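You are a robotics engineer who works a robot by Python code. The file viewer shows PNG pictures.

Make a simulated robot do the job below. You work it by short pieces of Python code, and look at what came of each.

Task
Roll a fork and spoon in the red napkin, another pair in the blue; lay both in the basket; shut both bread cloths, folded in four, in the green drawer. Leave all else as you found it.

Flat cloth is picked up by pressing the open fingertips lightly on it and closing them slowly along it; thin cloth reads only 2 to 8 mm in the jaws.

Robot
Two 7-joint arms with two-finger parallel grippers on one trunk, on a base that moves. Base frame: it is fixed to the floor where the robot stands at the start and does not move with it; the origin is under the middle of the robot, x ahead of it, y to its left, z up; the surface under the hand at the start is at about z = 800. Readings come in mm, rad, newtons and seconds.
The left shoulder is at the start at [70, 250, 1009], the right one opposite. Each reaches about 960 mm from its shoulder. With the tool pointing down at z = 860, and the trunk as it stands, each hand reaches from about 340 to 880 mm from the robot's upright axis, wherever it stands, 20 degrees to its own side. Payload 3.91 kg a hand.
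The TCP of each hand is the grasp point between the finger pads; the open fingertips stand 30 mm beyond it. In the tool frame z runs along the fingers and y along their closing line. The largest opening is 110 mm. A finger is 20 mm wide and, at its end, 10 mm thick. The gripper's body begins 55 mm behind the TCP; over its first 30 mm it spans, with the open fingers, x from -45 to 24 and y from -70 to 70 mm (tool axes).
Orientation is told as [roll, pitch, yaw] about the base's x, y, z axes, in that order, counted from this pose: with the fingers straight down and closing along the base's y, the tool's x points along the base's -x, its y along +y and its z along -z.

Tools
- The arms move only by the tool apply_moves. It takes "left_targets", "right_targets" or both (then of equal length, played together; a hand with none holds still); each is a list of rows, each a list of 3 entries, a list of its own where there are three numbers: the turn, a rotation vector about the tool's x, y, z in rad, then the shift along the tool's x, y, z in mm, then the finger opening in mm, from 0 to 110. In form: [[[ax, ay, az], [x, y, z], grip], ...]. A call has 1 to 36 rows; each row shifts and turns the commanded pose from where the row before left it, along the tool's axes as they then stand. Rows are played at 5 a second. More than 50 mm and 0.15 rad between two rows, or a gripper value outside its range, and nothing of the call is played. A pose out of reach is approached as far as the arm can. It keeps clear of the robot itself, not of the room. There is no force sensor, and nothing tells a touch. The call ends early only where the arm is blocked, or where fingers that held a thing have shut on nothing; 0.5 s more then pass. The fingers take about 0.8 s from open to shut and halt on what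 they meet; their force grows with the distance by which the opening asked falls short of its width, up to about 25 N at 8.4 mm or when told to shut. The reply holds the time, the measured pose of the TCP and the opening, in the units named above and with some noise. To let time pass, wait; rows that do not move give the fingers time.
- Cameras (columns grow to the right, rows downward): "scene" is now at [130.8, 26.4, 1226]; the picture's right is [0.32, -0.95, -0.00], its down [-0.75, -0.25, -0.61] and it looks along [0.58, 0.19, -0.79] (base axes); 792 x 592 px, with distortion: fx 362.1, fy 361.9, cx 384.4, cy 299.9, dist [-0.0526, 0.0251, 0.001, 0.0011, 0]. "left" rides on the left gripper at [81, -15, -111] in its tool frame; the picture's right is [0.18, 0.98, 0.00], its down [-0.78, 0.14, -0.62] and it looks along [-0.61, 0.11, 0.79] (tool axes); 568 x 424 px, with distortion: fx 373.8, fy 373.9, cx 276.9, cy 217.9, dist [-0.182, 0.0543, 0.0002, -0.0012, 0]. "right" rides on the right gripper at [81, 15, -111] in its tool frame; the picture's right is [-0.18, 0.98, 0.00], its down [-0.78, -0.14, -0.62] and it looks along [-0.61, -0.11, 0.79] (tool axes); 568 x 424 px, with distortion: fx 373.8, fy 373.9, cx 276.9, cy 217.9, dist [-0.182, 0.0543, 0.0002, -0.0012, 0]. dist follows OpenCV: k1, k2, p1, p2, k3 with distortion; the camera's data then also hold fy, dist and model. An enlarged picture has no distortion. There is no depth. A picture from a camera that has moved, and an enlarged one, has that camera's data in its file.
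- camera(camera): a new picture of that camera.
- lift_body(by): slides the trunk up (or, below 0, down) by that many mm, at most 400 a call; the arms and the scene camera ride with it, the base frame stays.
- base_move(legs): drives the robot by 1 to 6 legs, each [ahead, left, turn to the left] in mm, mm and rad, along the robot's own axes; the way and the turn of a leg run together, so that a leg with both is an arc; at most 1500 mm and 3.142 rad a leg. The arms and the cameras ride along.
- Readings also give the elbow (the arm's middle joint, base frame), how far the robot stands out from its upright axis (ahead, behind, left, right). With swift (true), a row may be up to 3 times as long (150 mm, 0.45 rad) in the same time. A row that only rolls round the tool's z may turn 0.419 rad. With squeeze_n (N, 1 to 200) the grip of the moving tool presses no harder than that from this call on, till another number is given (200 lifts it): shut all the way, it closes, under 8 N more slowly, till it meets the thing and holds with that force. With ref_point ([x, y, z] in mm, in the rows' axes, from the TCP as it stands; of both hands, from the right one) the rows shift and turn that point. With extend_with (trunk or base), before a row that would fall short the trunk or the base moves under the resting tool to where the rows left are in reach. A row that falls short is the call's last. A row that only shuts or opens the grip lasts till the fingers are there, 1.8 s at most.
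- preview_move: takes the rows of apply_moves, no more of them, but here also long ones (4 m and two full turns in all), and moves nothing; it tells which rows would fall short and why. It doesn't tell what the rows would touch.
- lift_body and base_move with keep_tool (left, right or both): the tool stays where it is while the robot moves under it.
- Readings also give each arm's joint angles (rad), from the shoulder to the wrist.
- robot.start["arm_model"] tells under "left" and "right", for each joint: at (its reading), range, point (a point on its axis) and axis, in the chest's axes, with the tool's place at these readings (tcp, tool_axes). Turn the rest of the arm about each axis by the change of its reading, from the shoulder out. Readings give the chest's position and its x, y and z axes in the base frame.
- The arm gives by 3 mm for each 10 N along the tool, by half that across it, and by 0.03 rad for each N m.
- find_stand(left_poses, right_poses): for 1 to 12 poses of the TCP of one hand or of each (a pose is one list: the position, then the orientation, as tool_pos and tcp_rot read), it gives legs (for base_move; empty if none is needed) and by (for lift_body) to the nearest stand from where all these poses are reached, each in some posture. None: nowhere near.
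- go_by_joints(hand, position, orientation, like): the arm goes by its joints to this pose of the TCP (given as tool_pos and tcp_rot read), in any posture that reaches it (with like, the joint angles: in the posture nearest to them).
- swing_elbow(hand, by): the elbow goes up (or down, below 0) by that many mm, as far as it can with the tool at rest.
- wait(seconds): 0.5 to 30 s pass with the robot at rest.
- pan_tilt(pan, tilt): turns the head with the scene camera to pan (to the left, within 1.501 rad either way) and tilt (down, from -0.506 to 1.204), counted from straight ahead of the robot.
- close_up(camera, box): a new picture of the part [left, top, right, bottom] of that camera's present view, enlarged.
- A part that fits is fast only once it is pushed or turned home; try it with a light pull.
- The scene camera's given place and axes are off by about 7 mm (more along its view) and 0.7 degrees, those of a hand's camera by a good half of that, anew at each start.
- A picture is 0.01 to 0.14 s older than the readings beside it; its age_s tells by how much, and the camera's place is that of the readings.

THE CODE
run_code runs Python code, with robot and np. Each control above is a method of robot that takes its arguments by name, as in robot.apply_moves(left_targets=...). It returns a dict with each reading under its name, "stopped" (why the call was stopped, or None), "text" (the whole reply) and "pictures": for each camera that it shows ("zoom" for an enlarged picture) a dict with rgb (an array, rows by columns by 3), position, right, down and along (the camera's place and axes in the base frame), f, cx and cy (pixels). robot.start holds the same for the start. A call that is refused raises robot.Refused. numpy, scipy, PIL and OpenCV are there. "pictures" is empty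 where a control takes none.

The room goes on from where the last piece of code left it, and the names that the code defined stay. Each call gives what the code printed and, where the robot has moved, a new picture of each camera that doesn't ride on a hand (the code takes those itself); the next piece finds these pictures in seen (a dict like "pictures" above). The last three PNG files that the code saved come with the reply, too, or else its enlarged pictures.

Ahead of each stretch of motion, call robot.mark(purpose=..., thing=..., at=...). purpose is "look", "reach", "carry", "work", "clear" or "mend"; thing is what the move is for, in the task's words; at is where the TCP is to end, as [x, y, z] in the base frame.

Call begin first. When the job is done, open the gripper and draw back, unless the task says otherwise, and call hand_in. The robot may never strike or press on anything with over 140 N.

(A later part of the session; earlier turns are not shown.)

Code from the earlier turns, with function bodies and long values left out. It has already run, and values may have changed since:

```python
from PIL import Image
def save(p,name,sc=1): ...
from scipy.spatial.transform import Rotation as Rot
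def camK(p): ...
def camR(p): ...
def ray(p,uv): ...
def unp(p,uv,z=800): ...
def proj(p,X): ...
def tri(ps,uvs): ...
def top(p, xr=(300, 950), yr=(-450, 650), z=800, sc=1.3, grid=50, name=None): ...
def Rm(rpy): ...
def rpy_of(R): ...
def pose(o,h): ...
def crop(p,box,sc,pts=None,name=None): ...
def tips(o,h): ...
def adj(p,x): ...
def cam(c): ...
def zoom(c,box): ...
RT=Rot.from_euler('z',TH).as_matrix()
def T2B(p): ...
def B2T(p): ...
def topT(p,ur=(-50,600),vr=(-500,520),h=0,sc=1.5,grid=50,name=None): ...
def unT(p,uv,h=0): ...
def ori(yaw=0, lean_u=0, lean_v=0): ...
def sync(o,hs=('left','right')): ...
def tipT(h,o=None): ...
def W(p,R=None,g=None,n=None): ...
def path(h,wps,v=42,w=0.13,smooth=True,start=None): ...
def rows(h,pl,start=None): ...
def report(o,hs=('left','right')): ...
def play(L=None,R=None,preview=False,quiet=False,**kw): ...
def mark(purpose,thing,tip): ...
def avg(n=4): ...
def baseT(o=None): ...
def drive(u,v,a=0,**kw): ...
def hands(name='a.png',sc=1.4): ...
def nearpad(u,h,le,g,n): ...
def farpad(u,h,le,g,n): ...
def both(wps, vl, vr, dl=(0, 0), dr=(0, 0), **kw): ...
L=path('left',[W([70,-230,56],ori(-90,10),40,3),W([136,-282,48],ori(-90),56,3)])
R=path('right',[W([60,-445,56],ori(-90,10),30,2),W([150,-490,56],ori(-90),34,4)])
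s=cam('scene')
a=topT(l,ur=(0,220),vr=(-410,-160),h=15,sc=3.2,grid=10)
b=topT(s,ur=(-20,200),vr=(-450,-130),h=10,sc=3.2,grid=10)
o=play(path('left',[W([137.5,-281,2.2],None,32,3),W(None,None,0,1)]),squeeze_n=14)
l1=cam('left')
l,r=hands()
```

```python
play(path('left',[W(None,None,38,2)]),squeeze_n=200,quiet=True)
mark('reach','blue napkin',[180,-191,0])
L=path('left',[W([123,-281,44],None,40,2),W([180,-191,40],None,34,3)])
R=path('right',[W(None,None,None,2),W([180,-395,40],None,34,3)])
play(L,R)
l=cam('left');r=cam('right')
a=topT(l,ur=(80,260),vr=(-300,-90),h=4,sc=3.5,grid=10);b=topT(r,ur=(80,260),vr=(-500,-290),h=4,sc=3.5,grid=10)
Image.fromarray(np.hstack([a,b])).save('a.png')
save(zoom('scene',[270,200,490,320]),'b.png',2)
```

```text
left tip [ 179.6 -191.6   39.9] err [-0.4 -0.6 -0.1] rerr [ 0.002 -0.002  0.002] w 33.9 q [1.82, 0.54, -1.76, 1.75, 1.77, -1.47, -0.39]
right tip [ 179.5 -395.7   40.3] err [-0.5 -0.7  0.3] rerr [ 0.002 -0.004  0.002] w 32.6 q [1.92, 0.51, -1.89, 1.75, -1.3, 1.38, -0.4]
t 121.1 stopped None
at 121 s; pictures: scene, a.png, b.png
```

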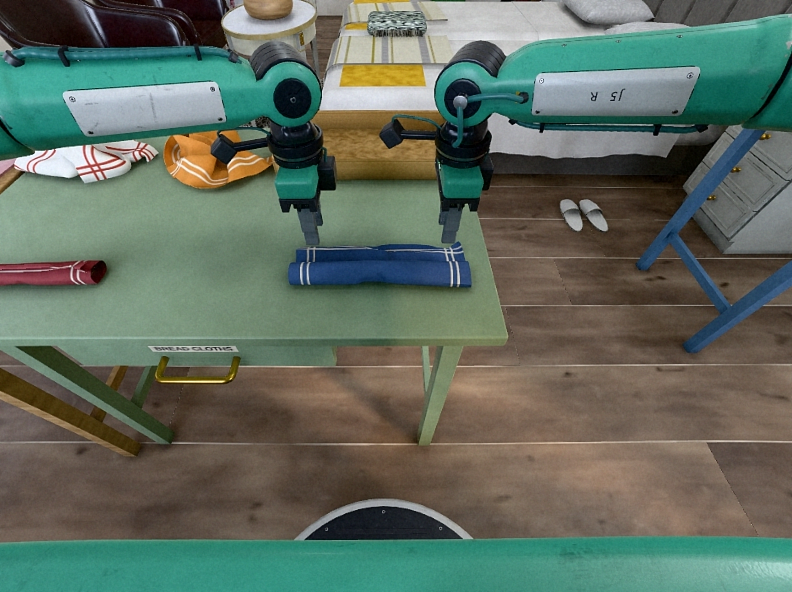

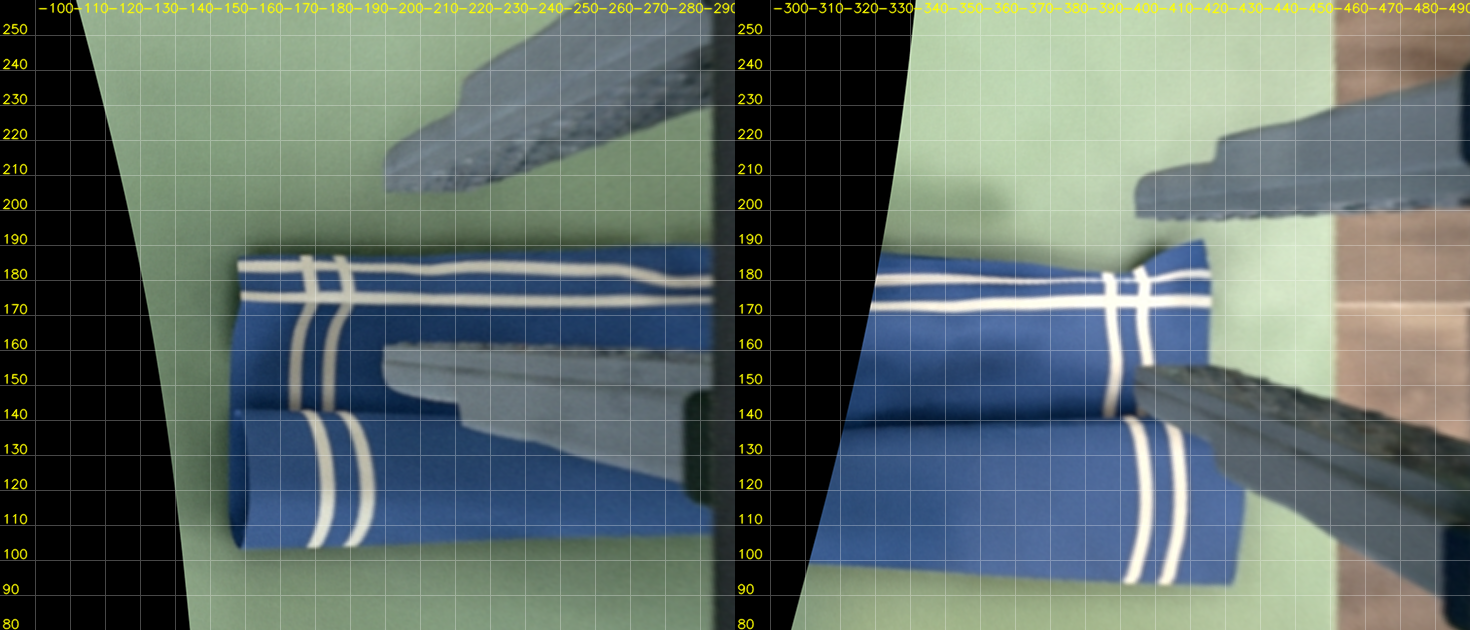

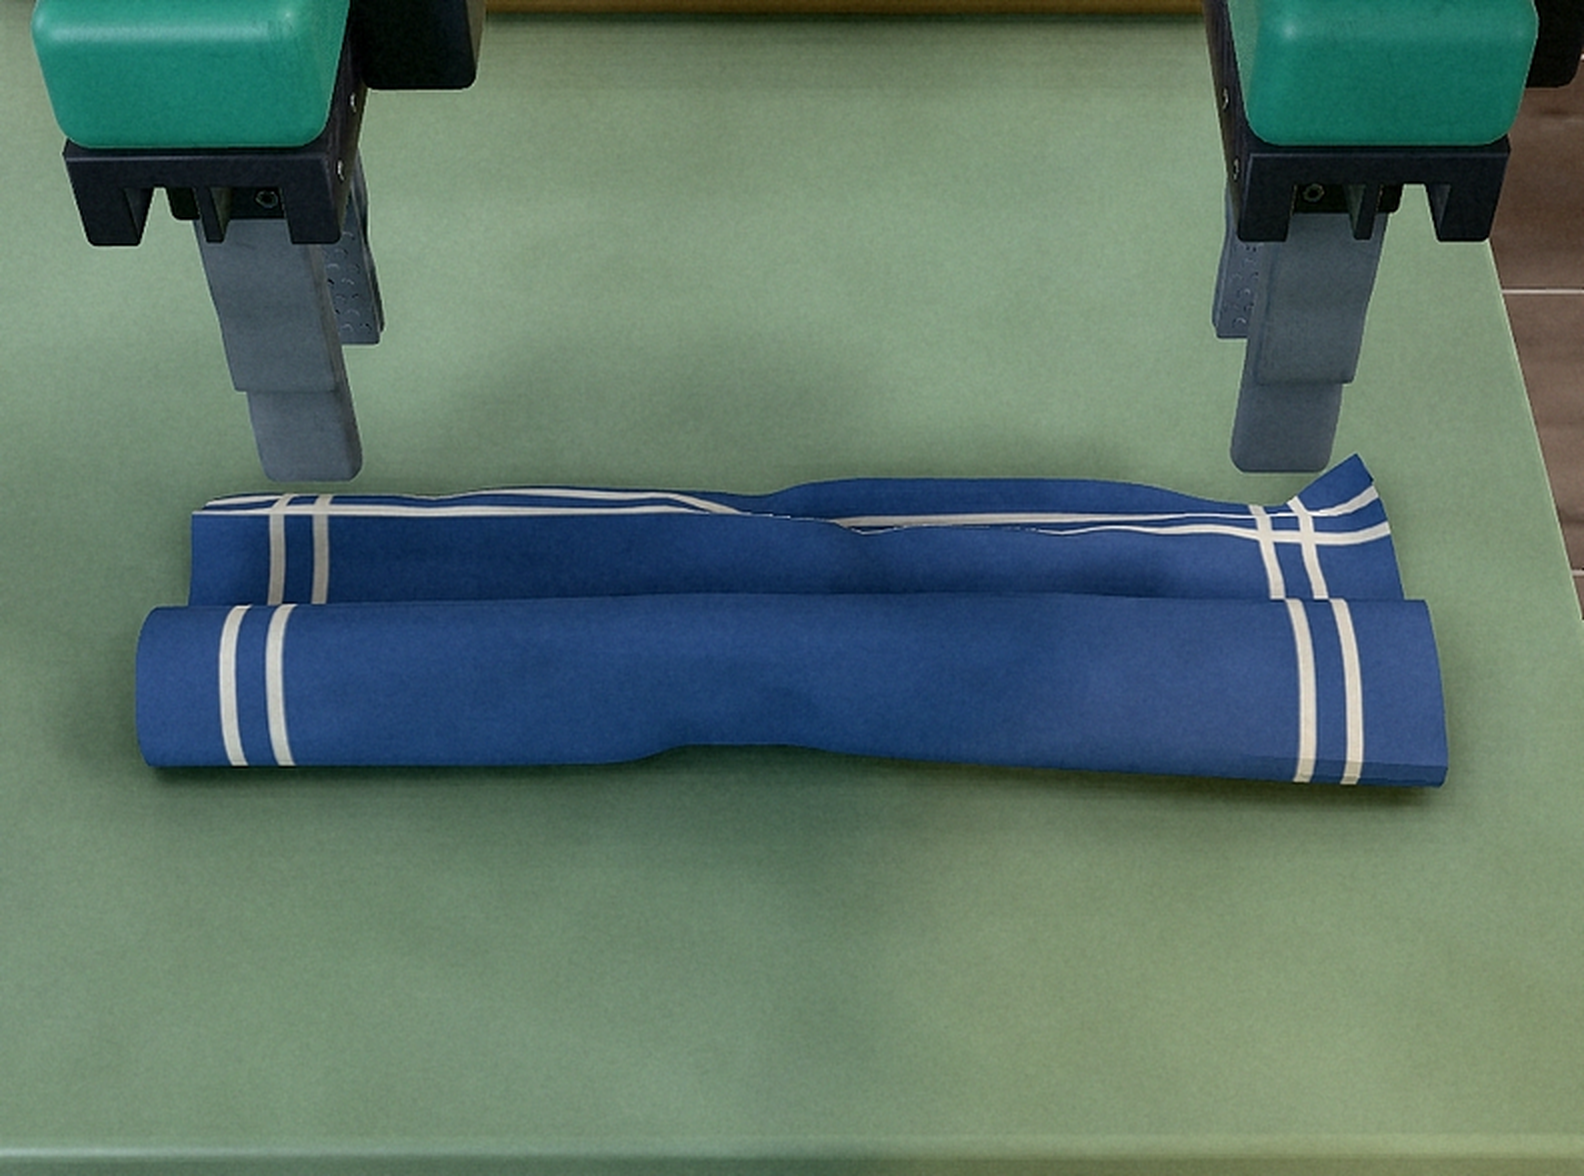

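```python
L=path('left',[W([179.5,-191,14],None,23,2),W([179.5,-191,3],None,22,1),W([179.5,-191,-1.8],None,22,1)])
R=path('right',[W([176.5,-386,14],None,23,2),W([176.5,-386,3],None,22,1),W([176.5,-386,-1.4],None,22,1)])
play(L,R)
hands('b.png')
mark('work','blue napkin',[122,-191,32])
L=path('left',[W([179,-191,-1.8],None,17,1),W([173,-191,-1.8],None,5,3),W([171,-191,-1.2],None,0,1),W(None,None,0,1)])
R=path('right',[W([176,-386,-1.4],None,17,1),W([170,-386,-1.4],None,5,3),W([168,-386,-.8],None,0,1),W(None,None,0,1)])
o=play(L,R)
l,r=hands()
```

```text
left tip [ 179.7 -191.    -0.4] err [0.2 0.  1.4] rerr [ 0.    -0.002 -0.   ] w 22.7 q [1.78, 0.53, -1.8, 1.76, 1.72, -1.42, -0.38]
right tip [ 177.1 -385.7    0.6] err [0.6 0.3 2. ] rerr [ 0.002 -0.004  0.002] w 22.7 q [1.86, 0.49, -1.91, 1.76, -1.35, 1.33, -0.37]
t 122.3 stopped None
left tip [ 171.  -191.2   -0.4] err [ 0.  -0.2  0.8] rerr [ 0.001  0.    -0.   ] w 1.9 q [1.78, 0.54, -1.8, 1.78, 1.72, -1.42, -0.36]
right tip [ 169.2 -385.9    0.7] err [1.2 0.1 1.5] rerr [0.002 0.    0.004] w 1.6 q [1.87, 0.49, -1.91, 1.78, -1.35, 1.33, -0.35]
t 124.0 stopped None
at 124 s; pictures: scene, b.png, a.png
```

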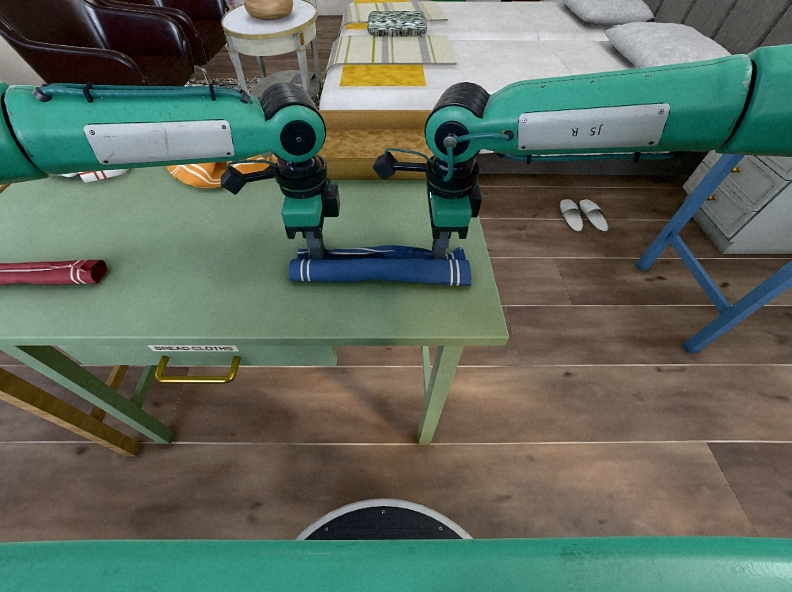

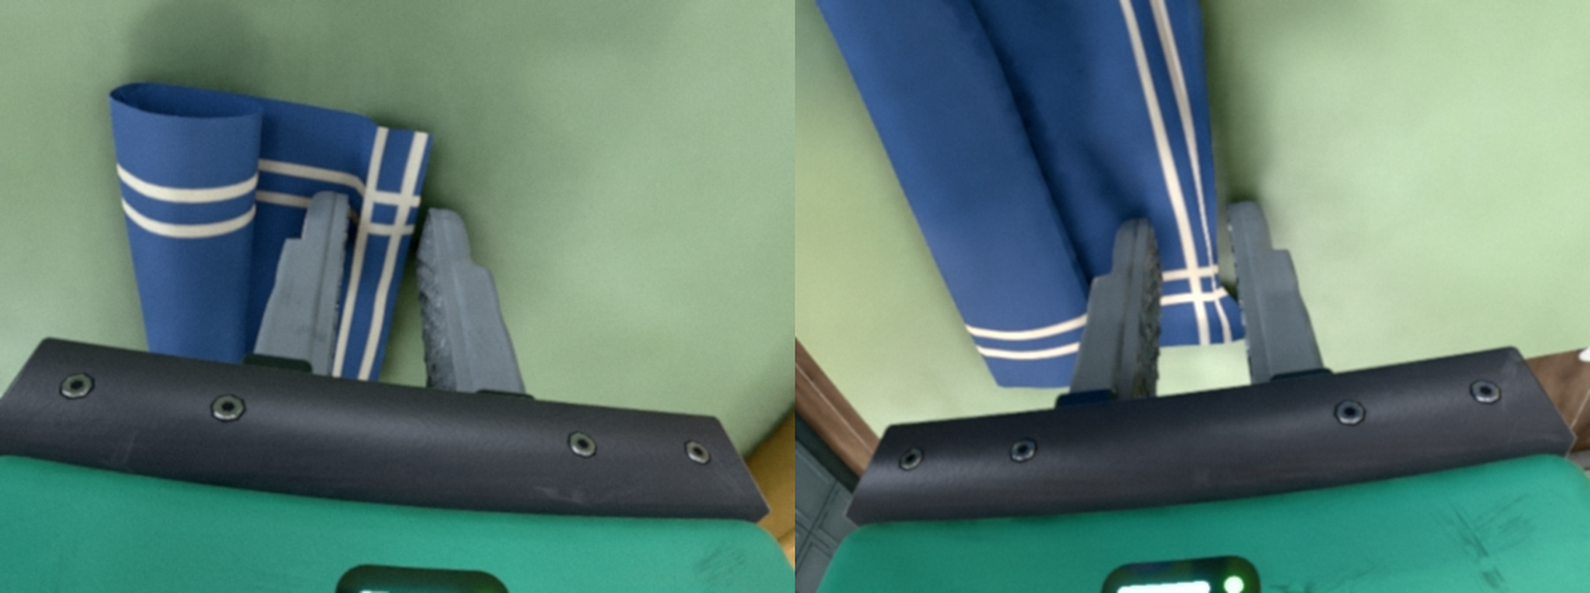

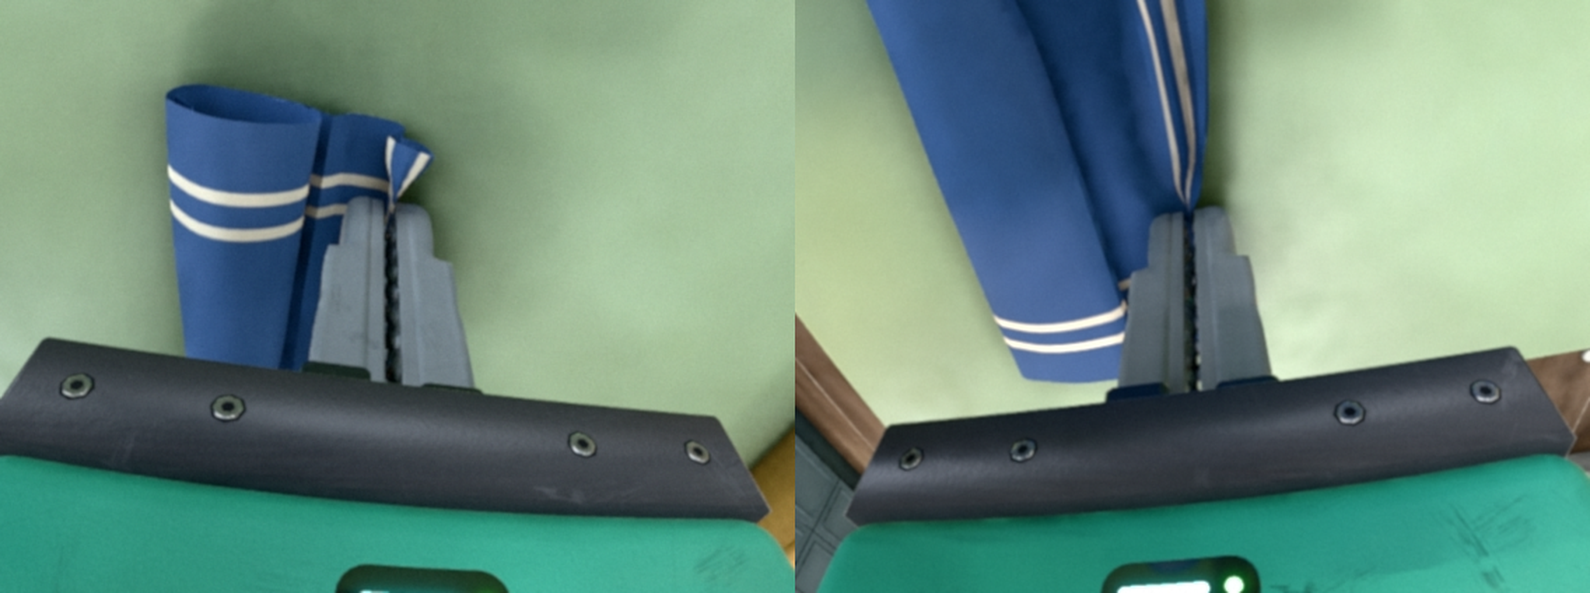

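```python
L,R=both([(168,17,4,0,2),(157,32,12,0,2),(141,38,22,0,2),(123,35,32,0,2)],-191,-386,dr=(-4,0))
play(L,R)
l,r=hands()
save(zoom('scene',[270,220,490,340]),'b.png',2)
```

```text
left tip [ 123.  -191.5   35.2] err [ 0.  -0.5  0.2] rerr [-0.003 -0.002 -0.005] w 1.9 q [1.9, 0.61, -1.87, 2.28, 1.14, -1.37, 0.16]
right tip [ 118.9 -386.6   34.1] err [-0.1 -0.6 -0.9] rerr [0.004 0.002 0.004] w 1.6 q [2.03, 0.53, -2.0, 2.27, -1.96, 1.27, 0.25]
t 129.8 stopped None
at 130 s; pictures: scene, a.png, b.png
```

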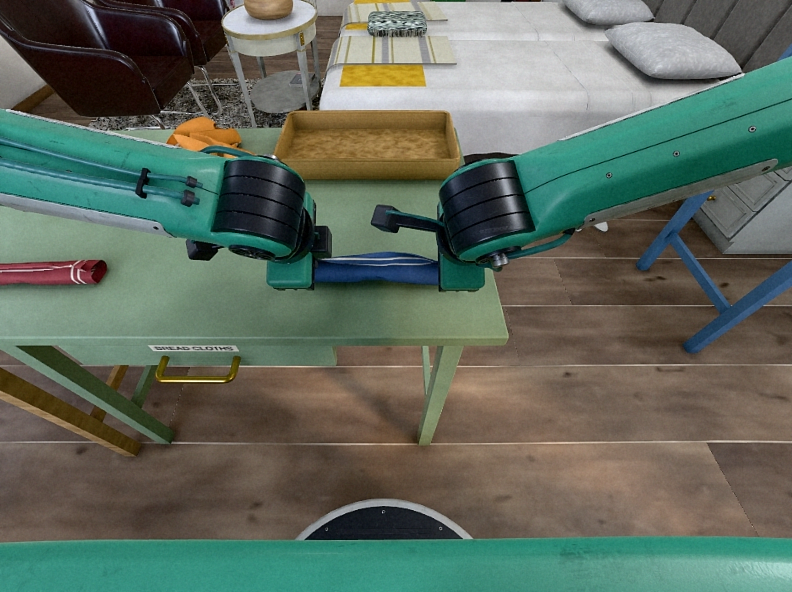

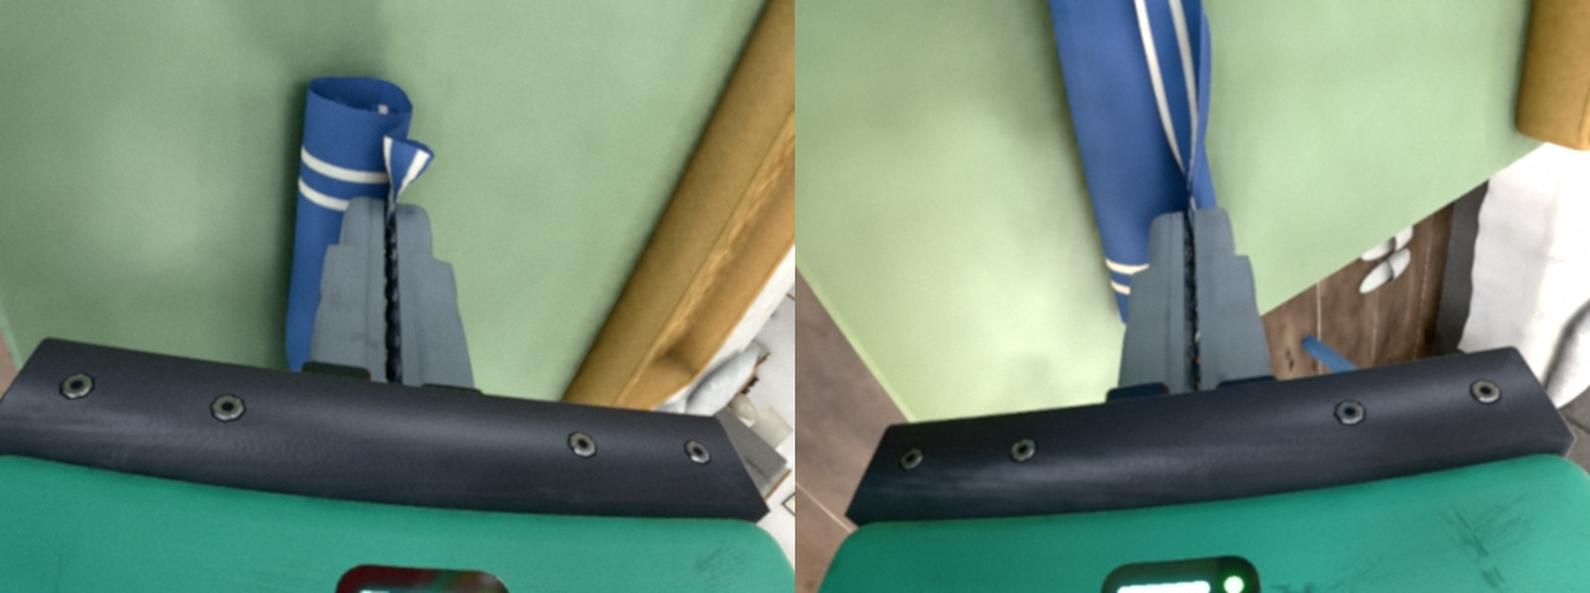

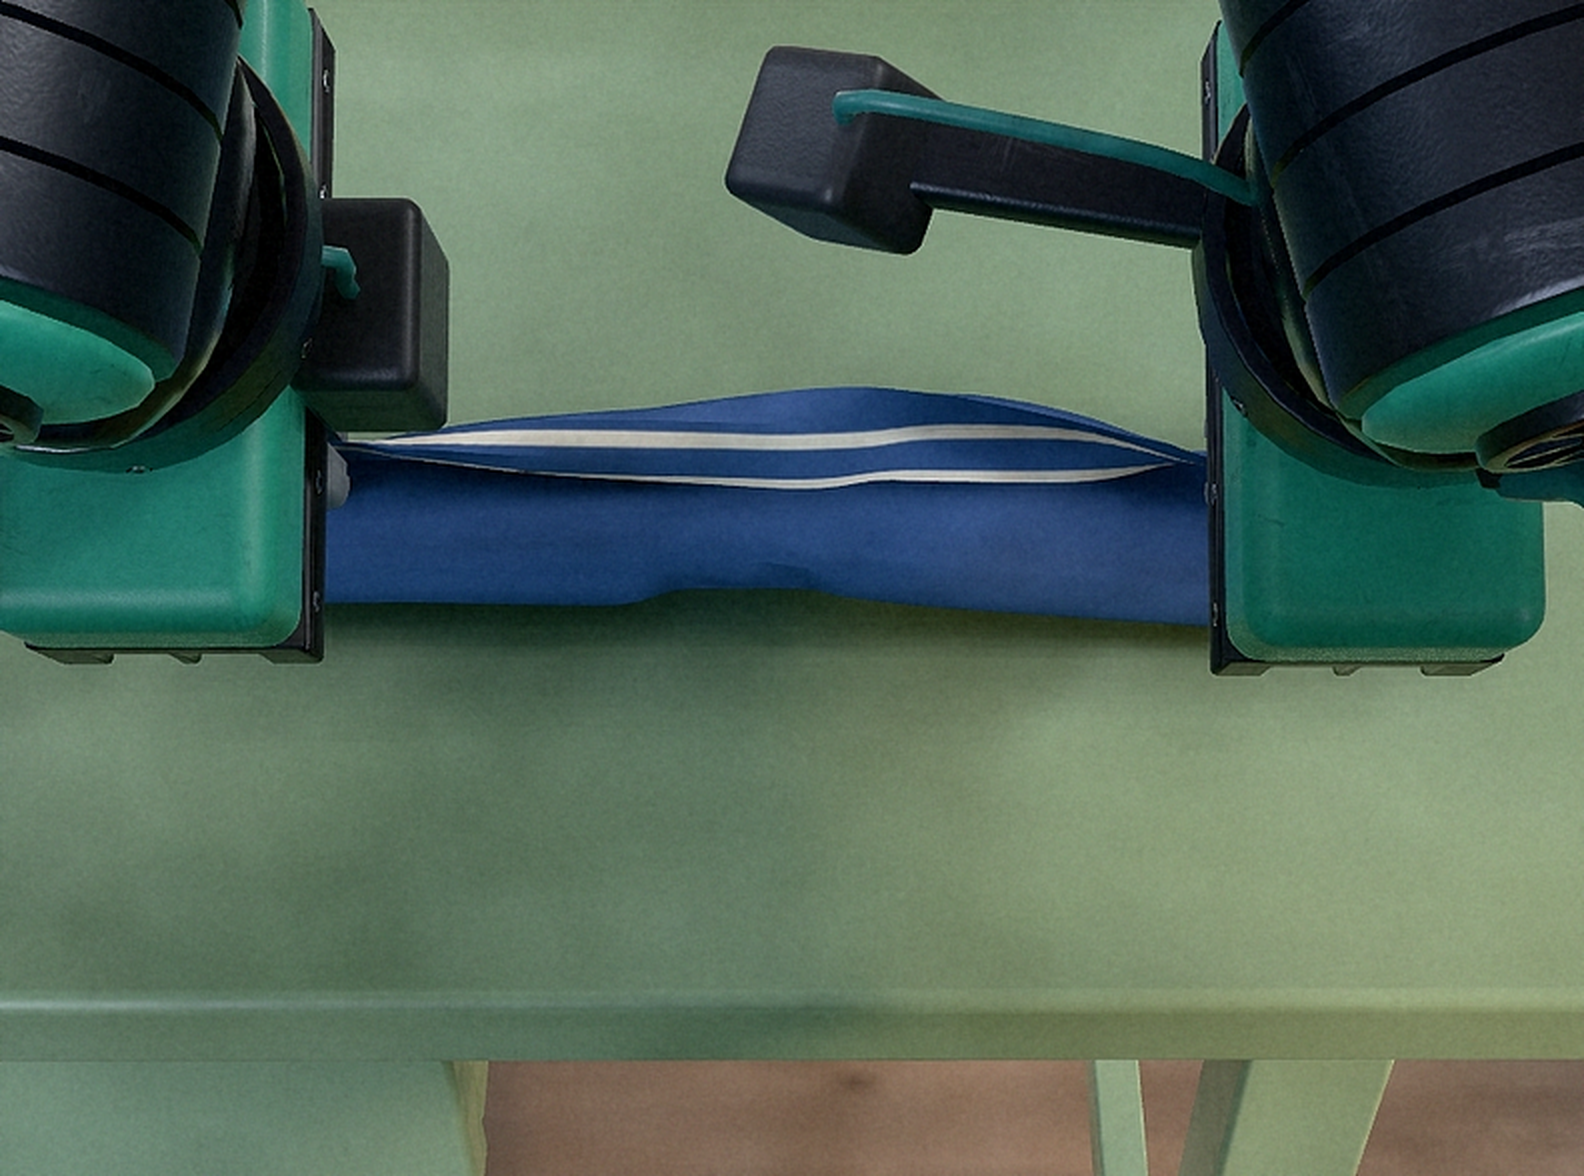

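```python
L,R=both([(112,32,34,0,2),farpad(111,32,32,16,2),farpad(103,29,28,18,1),farpad(92,26,24,18,1),(74,42,16,26,1,-5),(80,64,6,44,2,-20)],-191,-386,dr=(-4,0))
play(L,R)
l,r=hands()
save(zoom('scene',[270,220,490,340]),'b.png',2)
```

```text
left tip [  80.  -172.    64.1] err [-0.  -1.   0.1] rerr [-0.003 -0.001 -0.   ] w 44.5 q [1.94, 0.68, -1.75, 2.13, 1.73, -1.44, -0.14]
right tip [  76.1 -406.7   64.2] err [ 0.1 -0.7  0.2] rerr [0.002 0.002 0.004] w 44.2 q [2.06, 0.62, -1.89, 2.14, -1.35, 1.34, -0.13]
t 132.1 stopped None
at 132 s; pictures: scene, a.png, b.png
```

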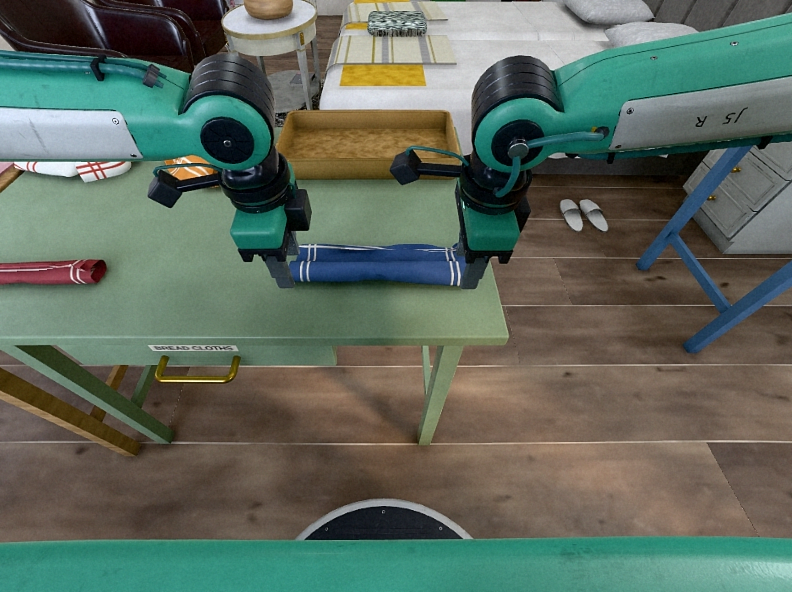

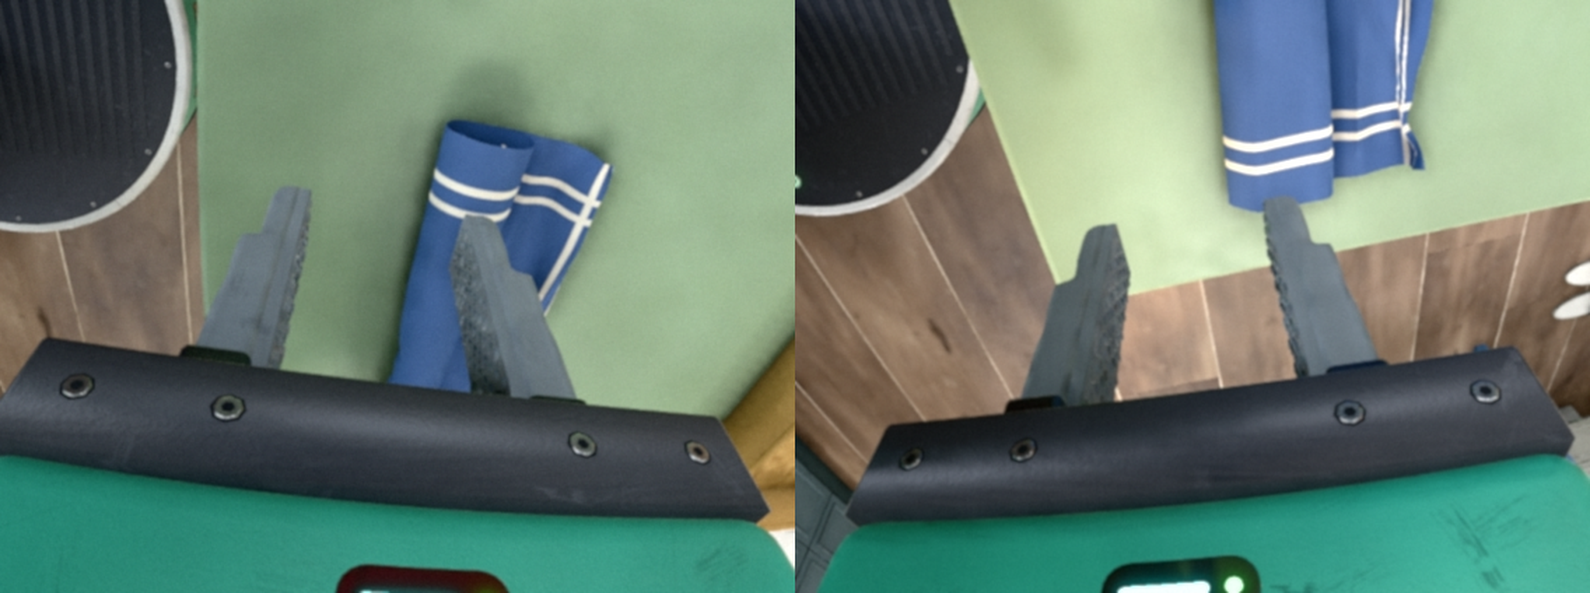

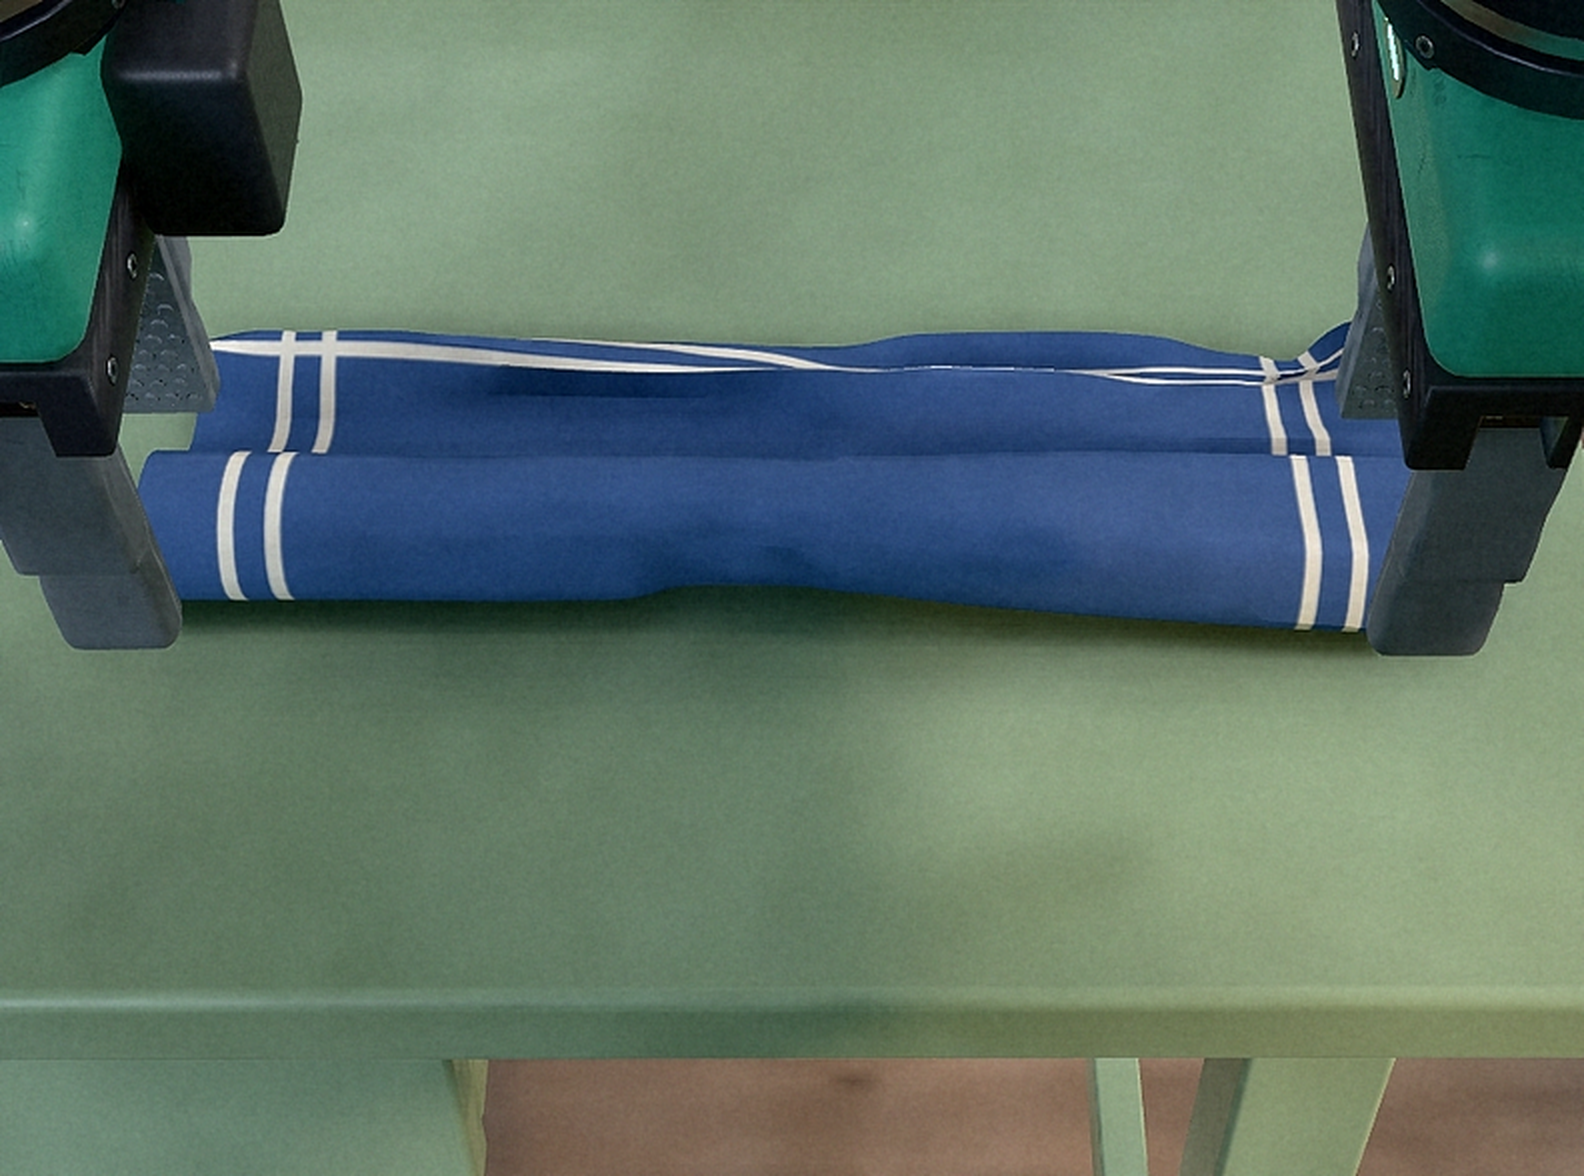

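```python
s=cam('scene');sB=s
z=zoom('scene',[260,95,480,195]);save(z,'a.png',2)
print(B2T(s['position']))
for h in (55,60,65,70):
    print(h,[unT(s,uv,h).round(0)[:2].tolist() for uv in [(272,161),(461,159),(289,111),(450,111)]])
print('bottom',[unT(s,uv,0).round(0)[:2].tolist() for uv in [(279,180),(457,180)]])
print(robot.start['arm_model']['left']['range'])
```

```text
[-265.05646604 -301.37580922  424.8649605 ]
55 [[362.0, -85.0], [368.0, -444.0], [573.0, -81.0], [572.0, -446.0]]
60 [[353.0, -88.0], [360.0, -442.0], [562.0, -84.0], [561.0, -444.0]]
65 [[345.0, -91.0], [351.0, -440.0], [550.0, -87.0], [550.0, -442.0]]
70 [[336.0, -94.0], [343.0, -439.0], [539.0, -89.0], [538.0, -440.0]]
bottom [[382.0, -82.0], [382.0, -447.0]]
[[-1.15192, 2.96706], [-0.40143, 2.56563], [-2.56563, 2.56563], [0.03491, 2.51327], [-2.86234, 2.86234], [-2.00713, 2.00713], [-3.00197, 3.00197]]
at 132 s; pictures: a.png
```

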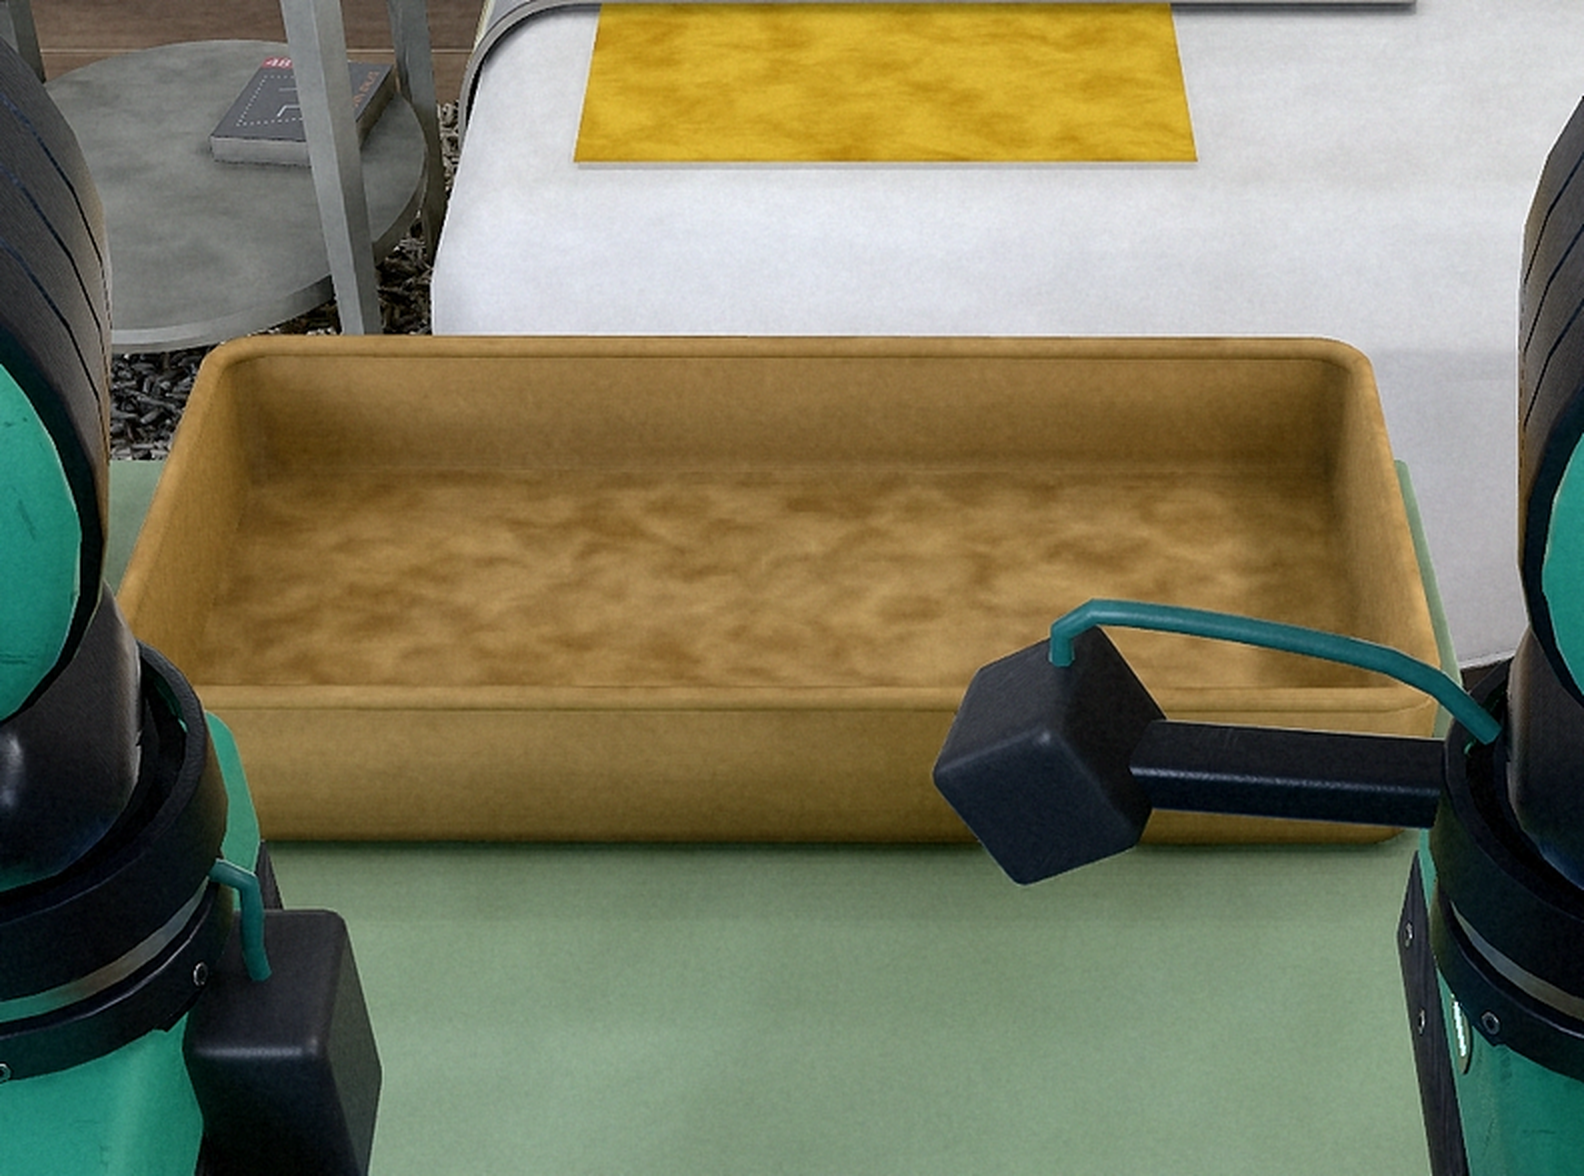

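```python
def dvec(le): a=np.radians(le);return np.array([np.sin(a),0,-np.cos(a)])
for Cu,Ch,la,lb in [(210,240,-48,122),(180,230,-50,122),(240,250,-45,125)]:
    C=np.array([Cu,0,Ch])
    tA=C+7*dvec(la)+[0,-287,0]; tB=C+10*dvec(lb)+[0,-243,0]
    Rp=path('right',[W([126,-287,50],ori(-90),56),W([126,-287,2],None),W([150,-287,120],ori(-90,-15)),W(tA,ori(-90,la))])
    Lp=path('left',[W([100,-60,130],ori(-90,40),50),W(tB-70*dvec(lb)+[0,100,0],ori(-90,lb)),W(tB-60*dvec(lb)),W(tB)])
    play(R=Rp,preview=True);play(L=Lp,preview=True)
```

```text
14 rows {'right': (np.float64(44.8), np.float64(0.115))} right hand would fall short: row 13, 14 (row 13: joint 6 at its end (1 is at the shoulder); short by 8.0 mm and 0.035 rad; the last pose is in reach with the trunk moved by 150.0 mm; with extend_with the robot looks for a place from which the rows are in reach)
22 rows {'left': (np.float64(45.3), np.float64(0.119))} left hand would fall short: row 7, 8, 9, 10, 11, 12, 13, 14, 15, 16, 17 (row 7: joint 4 at its end (1 is at the shoulder); short by 4.0 mm and 0.07 rad; another posture of the arm reaches the last pose; with extend_with the robot looks for a place from which the rows are in reach)
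14 rows {'right': (np.float64(45.0), np.float64(0.122))} right hand would fall short: row 14 (row 14: joint 3, 6 at its end (1 is at the shoulder); short by 16.0 mm and 0.122 rad; the last pose is in reach with the trunk moved by 100.0 mm; with extend_with the robot looks for a place from which the rows are in reach)
22 rows {'left': (np.float64(45.3), np.float64(0.119))} left hand would fall short: row 7, 8, 9, 10, 11, 12, 13, 14, 15, 16, 17 (row 7: joint 4 at its end (1 is at the shoulder); short by 4.0 mm and 0.105 rad; another posture of the arm reaches the last pose; with extend_with the robot looks for a place from which the rows are in reach)
14 rows {'right': (np.float64(44.6), np.float64(0.105))} right hand would fall short: row 13, 14 (row 13: joint 6 at its end (1 is at the shoulder); short by 16.0 mm and 0.052 rad; the last pose is in reach with the trunk moved by 250.0 mm; with extend_with the robot looks for a place from which the rows are in reach)
22 rows {'left': (np.float64(45.3), np.float64(0.124))} left hand would fall short: row 7, 8, 9, 10, 11, 12, 13, 14, 15, 16, 17 (row 7: joint 4 at its end (1 is at the shoulder); short by 3.0 mm and 0.07 rad; another posture of the arm reaches the last pose; with extend_with the robot looks for a place from which the rows are in reach)
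at 132 s; pictures: scene
```

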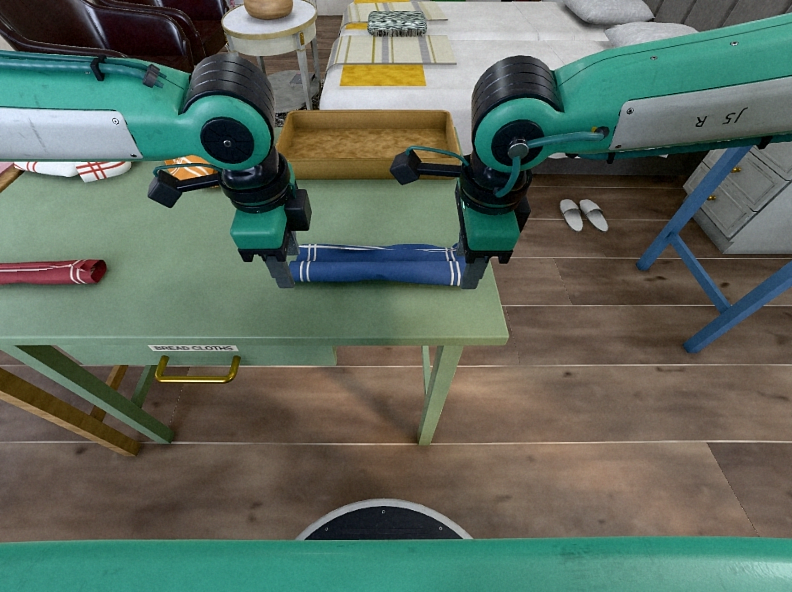

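```python
def ori2(psi,le): return Rot.from_euler('z',-psi,degrees=True).as_matrix()@ori(-90,le)
def dT(R): return RT.T@R[:,2]
def axT(R): return RT.T@R[:,0]
for psi,la,C in [(35,-90,[190,-270,170]),(45,-90,[190,-270,170]),(25,-80,[190,-270,180]),(35,-75,[190,-270,200])]:
    RA=ori2(psi,la);RB=ori2(psi,la+180);C=np.array(C,float)
    tA=C+7*dT(RA); tB=C+10*dT(RB)+44*axT(RB)
    Rp=path('right',[W([126,-287,50],ori(-90),56),W([126,-287,2],None),W([140,-285,100],ori2(psi*.4,la*.25)),W(tA,RA)])
    Lp=path('left',[W([150,-70,130],ori2(psi*.5,40),50),W(tB-80*dT(RB),RB),W(tB)])
    print(psi,la);play(R=Rp,preview=True);play(L=Lp,preview=True)
    Lp2=Lp+path('left',[W(tB-60*dT(RB)+[0,0,10]),W([300,-240,150],ori(-90,10))],start=Lp[-1]);play(L=Lp2,preview=True)
```

```text
35 -90
20 rows {'right': (np.float64(45.3), np.float64(0.123))} every row is in reach
16 rows {'left': (np.float64(45.9), np.float64(0.115))} every row is in reach
30 rows {'left': (np.float64(45.9), np.float64(0.125))} every row is in reach
45 -90
20 rows {'right': (np.float64(45.3), np.float64(0.126))} every row is in reach
16 rows {'left': (np.float64(46.8), np.float64(0.119))} every row is in reach
31 rows {'left': (np.float64(46.8), np.float64(0.121))} every row is in reach
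25 -80
18 rows {'right': (np.float64(45.3), np.float64(0.13))} right hand would fall short: row 18 (row 18: joint 6 at its end (1 is at the shoulder); short by 4.0 mm and 0.07 rad; the last pose is in reach with the trunk moved by 50.0 mm; with extend_with the robot looks for a place from which the rows are in reach)
16 rows {'left': (np.float64(46.9), np.float64(0.126))} left hand would fall short: row 11 (row 11: joint 4 at its end (1 is at the shoulder); short by 17.0 mm and 0.122 rad; another posture of the arm reaches the last pose; with extend_with the robot looks for a place from which the rows are in reach)
31 rows {'left': (np.float64(46.9), np.float64(0.126))} left hand would fall short: row 11 (row 11: joint 4 at its end (1 is at the shoulder); short by 17.0 mm and 0.122 rad; another posture of the arm reaches the last pose; with extend_with the robot looks for a place from which the rows are in reach)
35 -75
19 rows {'right': (np.float64(45.3), np.float64(0.116))} every row is in reach
18 rows {'left': (np.float64(45.7), np.float64(0.117))} every row is in reach
34 rows {'left': (np.float64(45.7), np.float64(0.124))} every row is in reach
at 132 s; pictures: scene
```

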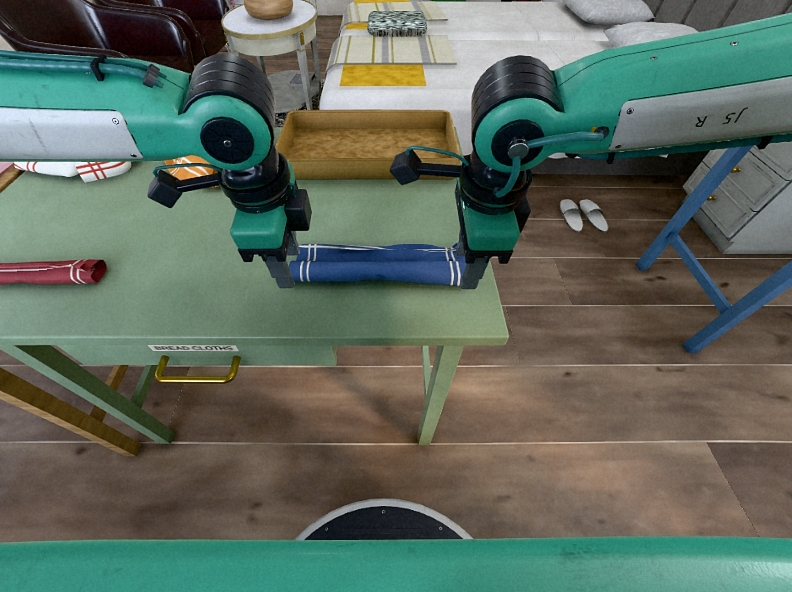

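```python
mark('mend','blue napkin with fork and spoon',[124,-281,3])
L=path('left',[W([125,-60,100],ori2(10,25),50,5)])
R=path('right',[W([90,-385,62],None,None,1),W([123,-281,48],ori(-90),48,4)])
play(L,R)
r=cam('right')
a=topT(r,ur=(50,220),vr=(-410,-160),h=12,sc=4,grid=10,name='a.png')
```

```text
left tip [124.9 -61.   99.7] err [-0.1 -1.  -0.3] rerr [ 0.002 -0.002 -0.001] w 50.6 q [1.99, 1.04, -1.76, 2.26, 1.46, -1.35, -0.51]
right tip [ 123.4 -281.9   47.2] err [ 0.4 -0.9 -0.8] rerr [ 0.004 -0.002  0.002] w 47.4 q [1.93, 0.28, -1.83, 1.77, -1.26, 1.35, -0.17]
t 134.7 stopped None
at 135 s; pictures: scene, a.png
```

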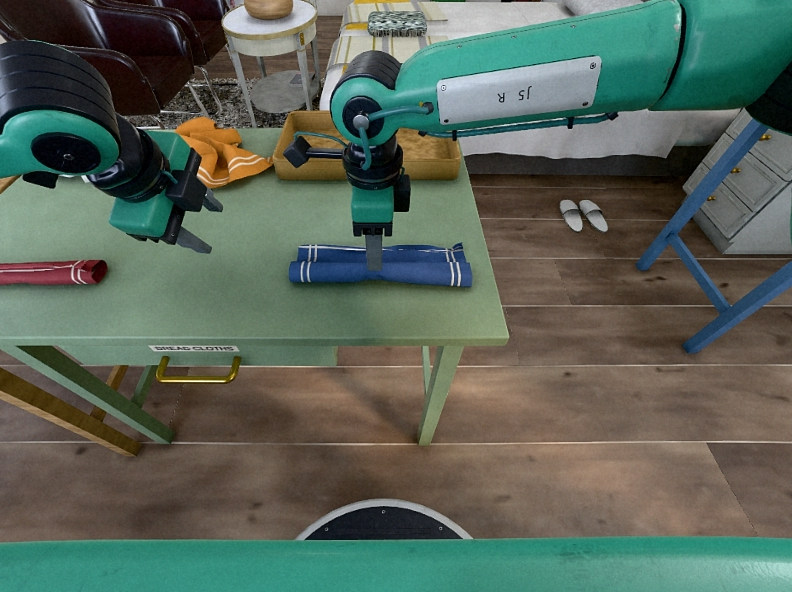

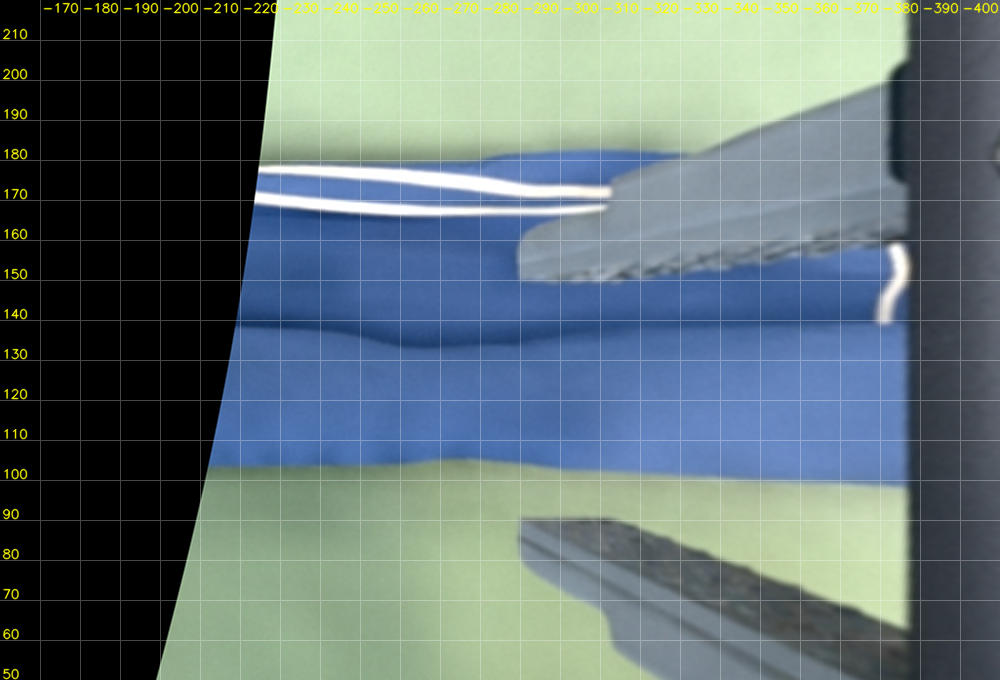

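```python
play(R=path('right',[W([120,-279,22],None,44,2),W([120,-279,3.6],None,42,2)]))
o=play(R=path('right',[W([120.5,-279,3.6],None,30,2),W(None,None,0,1)]),squeeze_n=18)
r1=cam('right')
assert 14<o['right_width']<26
psi,la=40,-88
RA=ori2(psi,la);RB=ori2(psi,la+180);C=np.array([190,-275,175.])
tA=C+8*dT(RA); tB=C+10*dT(RB)+44*axT(RB)
mark('mend','blue napkin with fork and spoon',tA)
Rp=path('right',[W([122,-279,45],ori2(0,-5),0,2),W([145,-275,115],ori2(psi*.4,la*.35),0,4),W(tA,RA,0,8)])
Lp=path('left',[W(tB-115*dT(RB)+[20,10,0],ori2(psi,80),54,10),W(tB-85*dT(RB),RB,54,4)])
play(Lp,Rp,preview=True)
play(Lp,Rp)
l,r=hands()
save(zoom('scene',[220,80,560,300]),'b.png',2)
```

```text
right tip [ 119.9 -280.4    3.2] err [-0.1 -1.4 -0.4] rerr [-0.     0.002  0.002] w 41.3 q [1.89, 0.27, -1.89, 1.78, -1.31, 1.29, -0.14]
t 136.0 stopped None
right tip [ 120.2 -280.4    3.2] err [-0.3 -1.4 -0.4] rerr [-0.005 -0.003  0.004] w 18.2 q [1.89, 0.26, -1.89, 1.78, -1.31, 1.29, -0.14]
t 137.6 stopped None
14 rows {'left': (np.float64(15.1), np.float64(0.108)), 'right': (np.float64(21.4), np.float64(0.134))} every row is in reach
left tip [ 161.  -194.7  172.3] err [ 0.1 -1.6 -0.1] rerr [-0.    -0.    -0.002] w 53.4 q [1.3, 1.08, -1.41, 2.4, -0.16, -0.6, -0.02]
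right tip [ 184.1 -270.2  173.9] err [ 0.2 -0.4 -0.8] rerr [-0.003 -0.004 -0.002] w 18.2 q [1.52, 0.31, -1.54, 1.05, -0.09, 1.7, -0.02]
t 141.7 stopped None
at 142 s; pictures: scene, a.png, b.png
```

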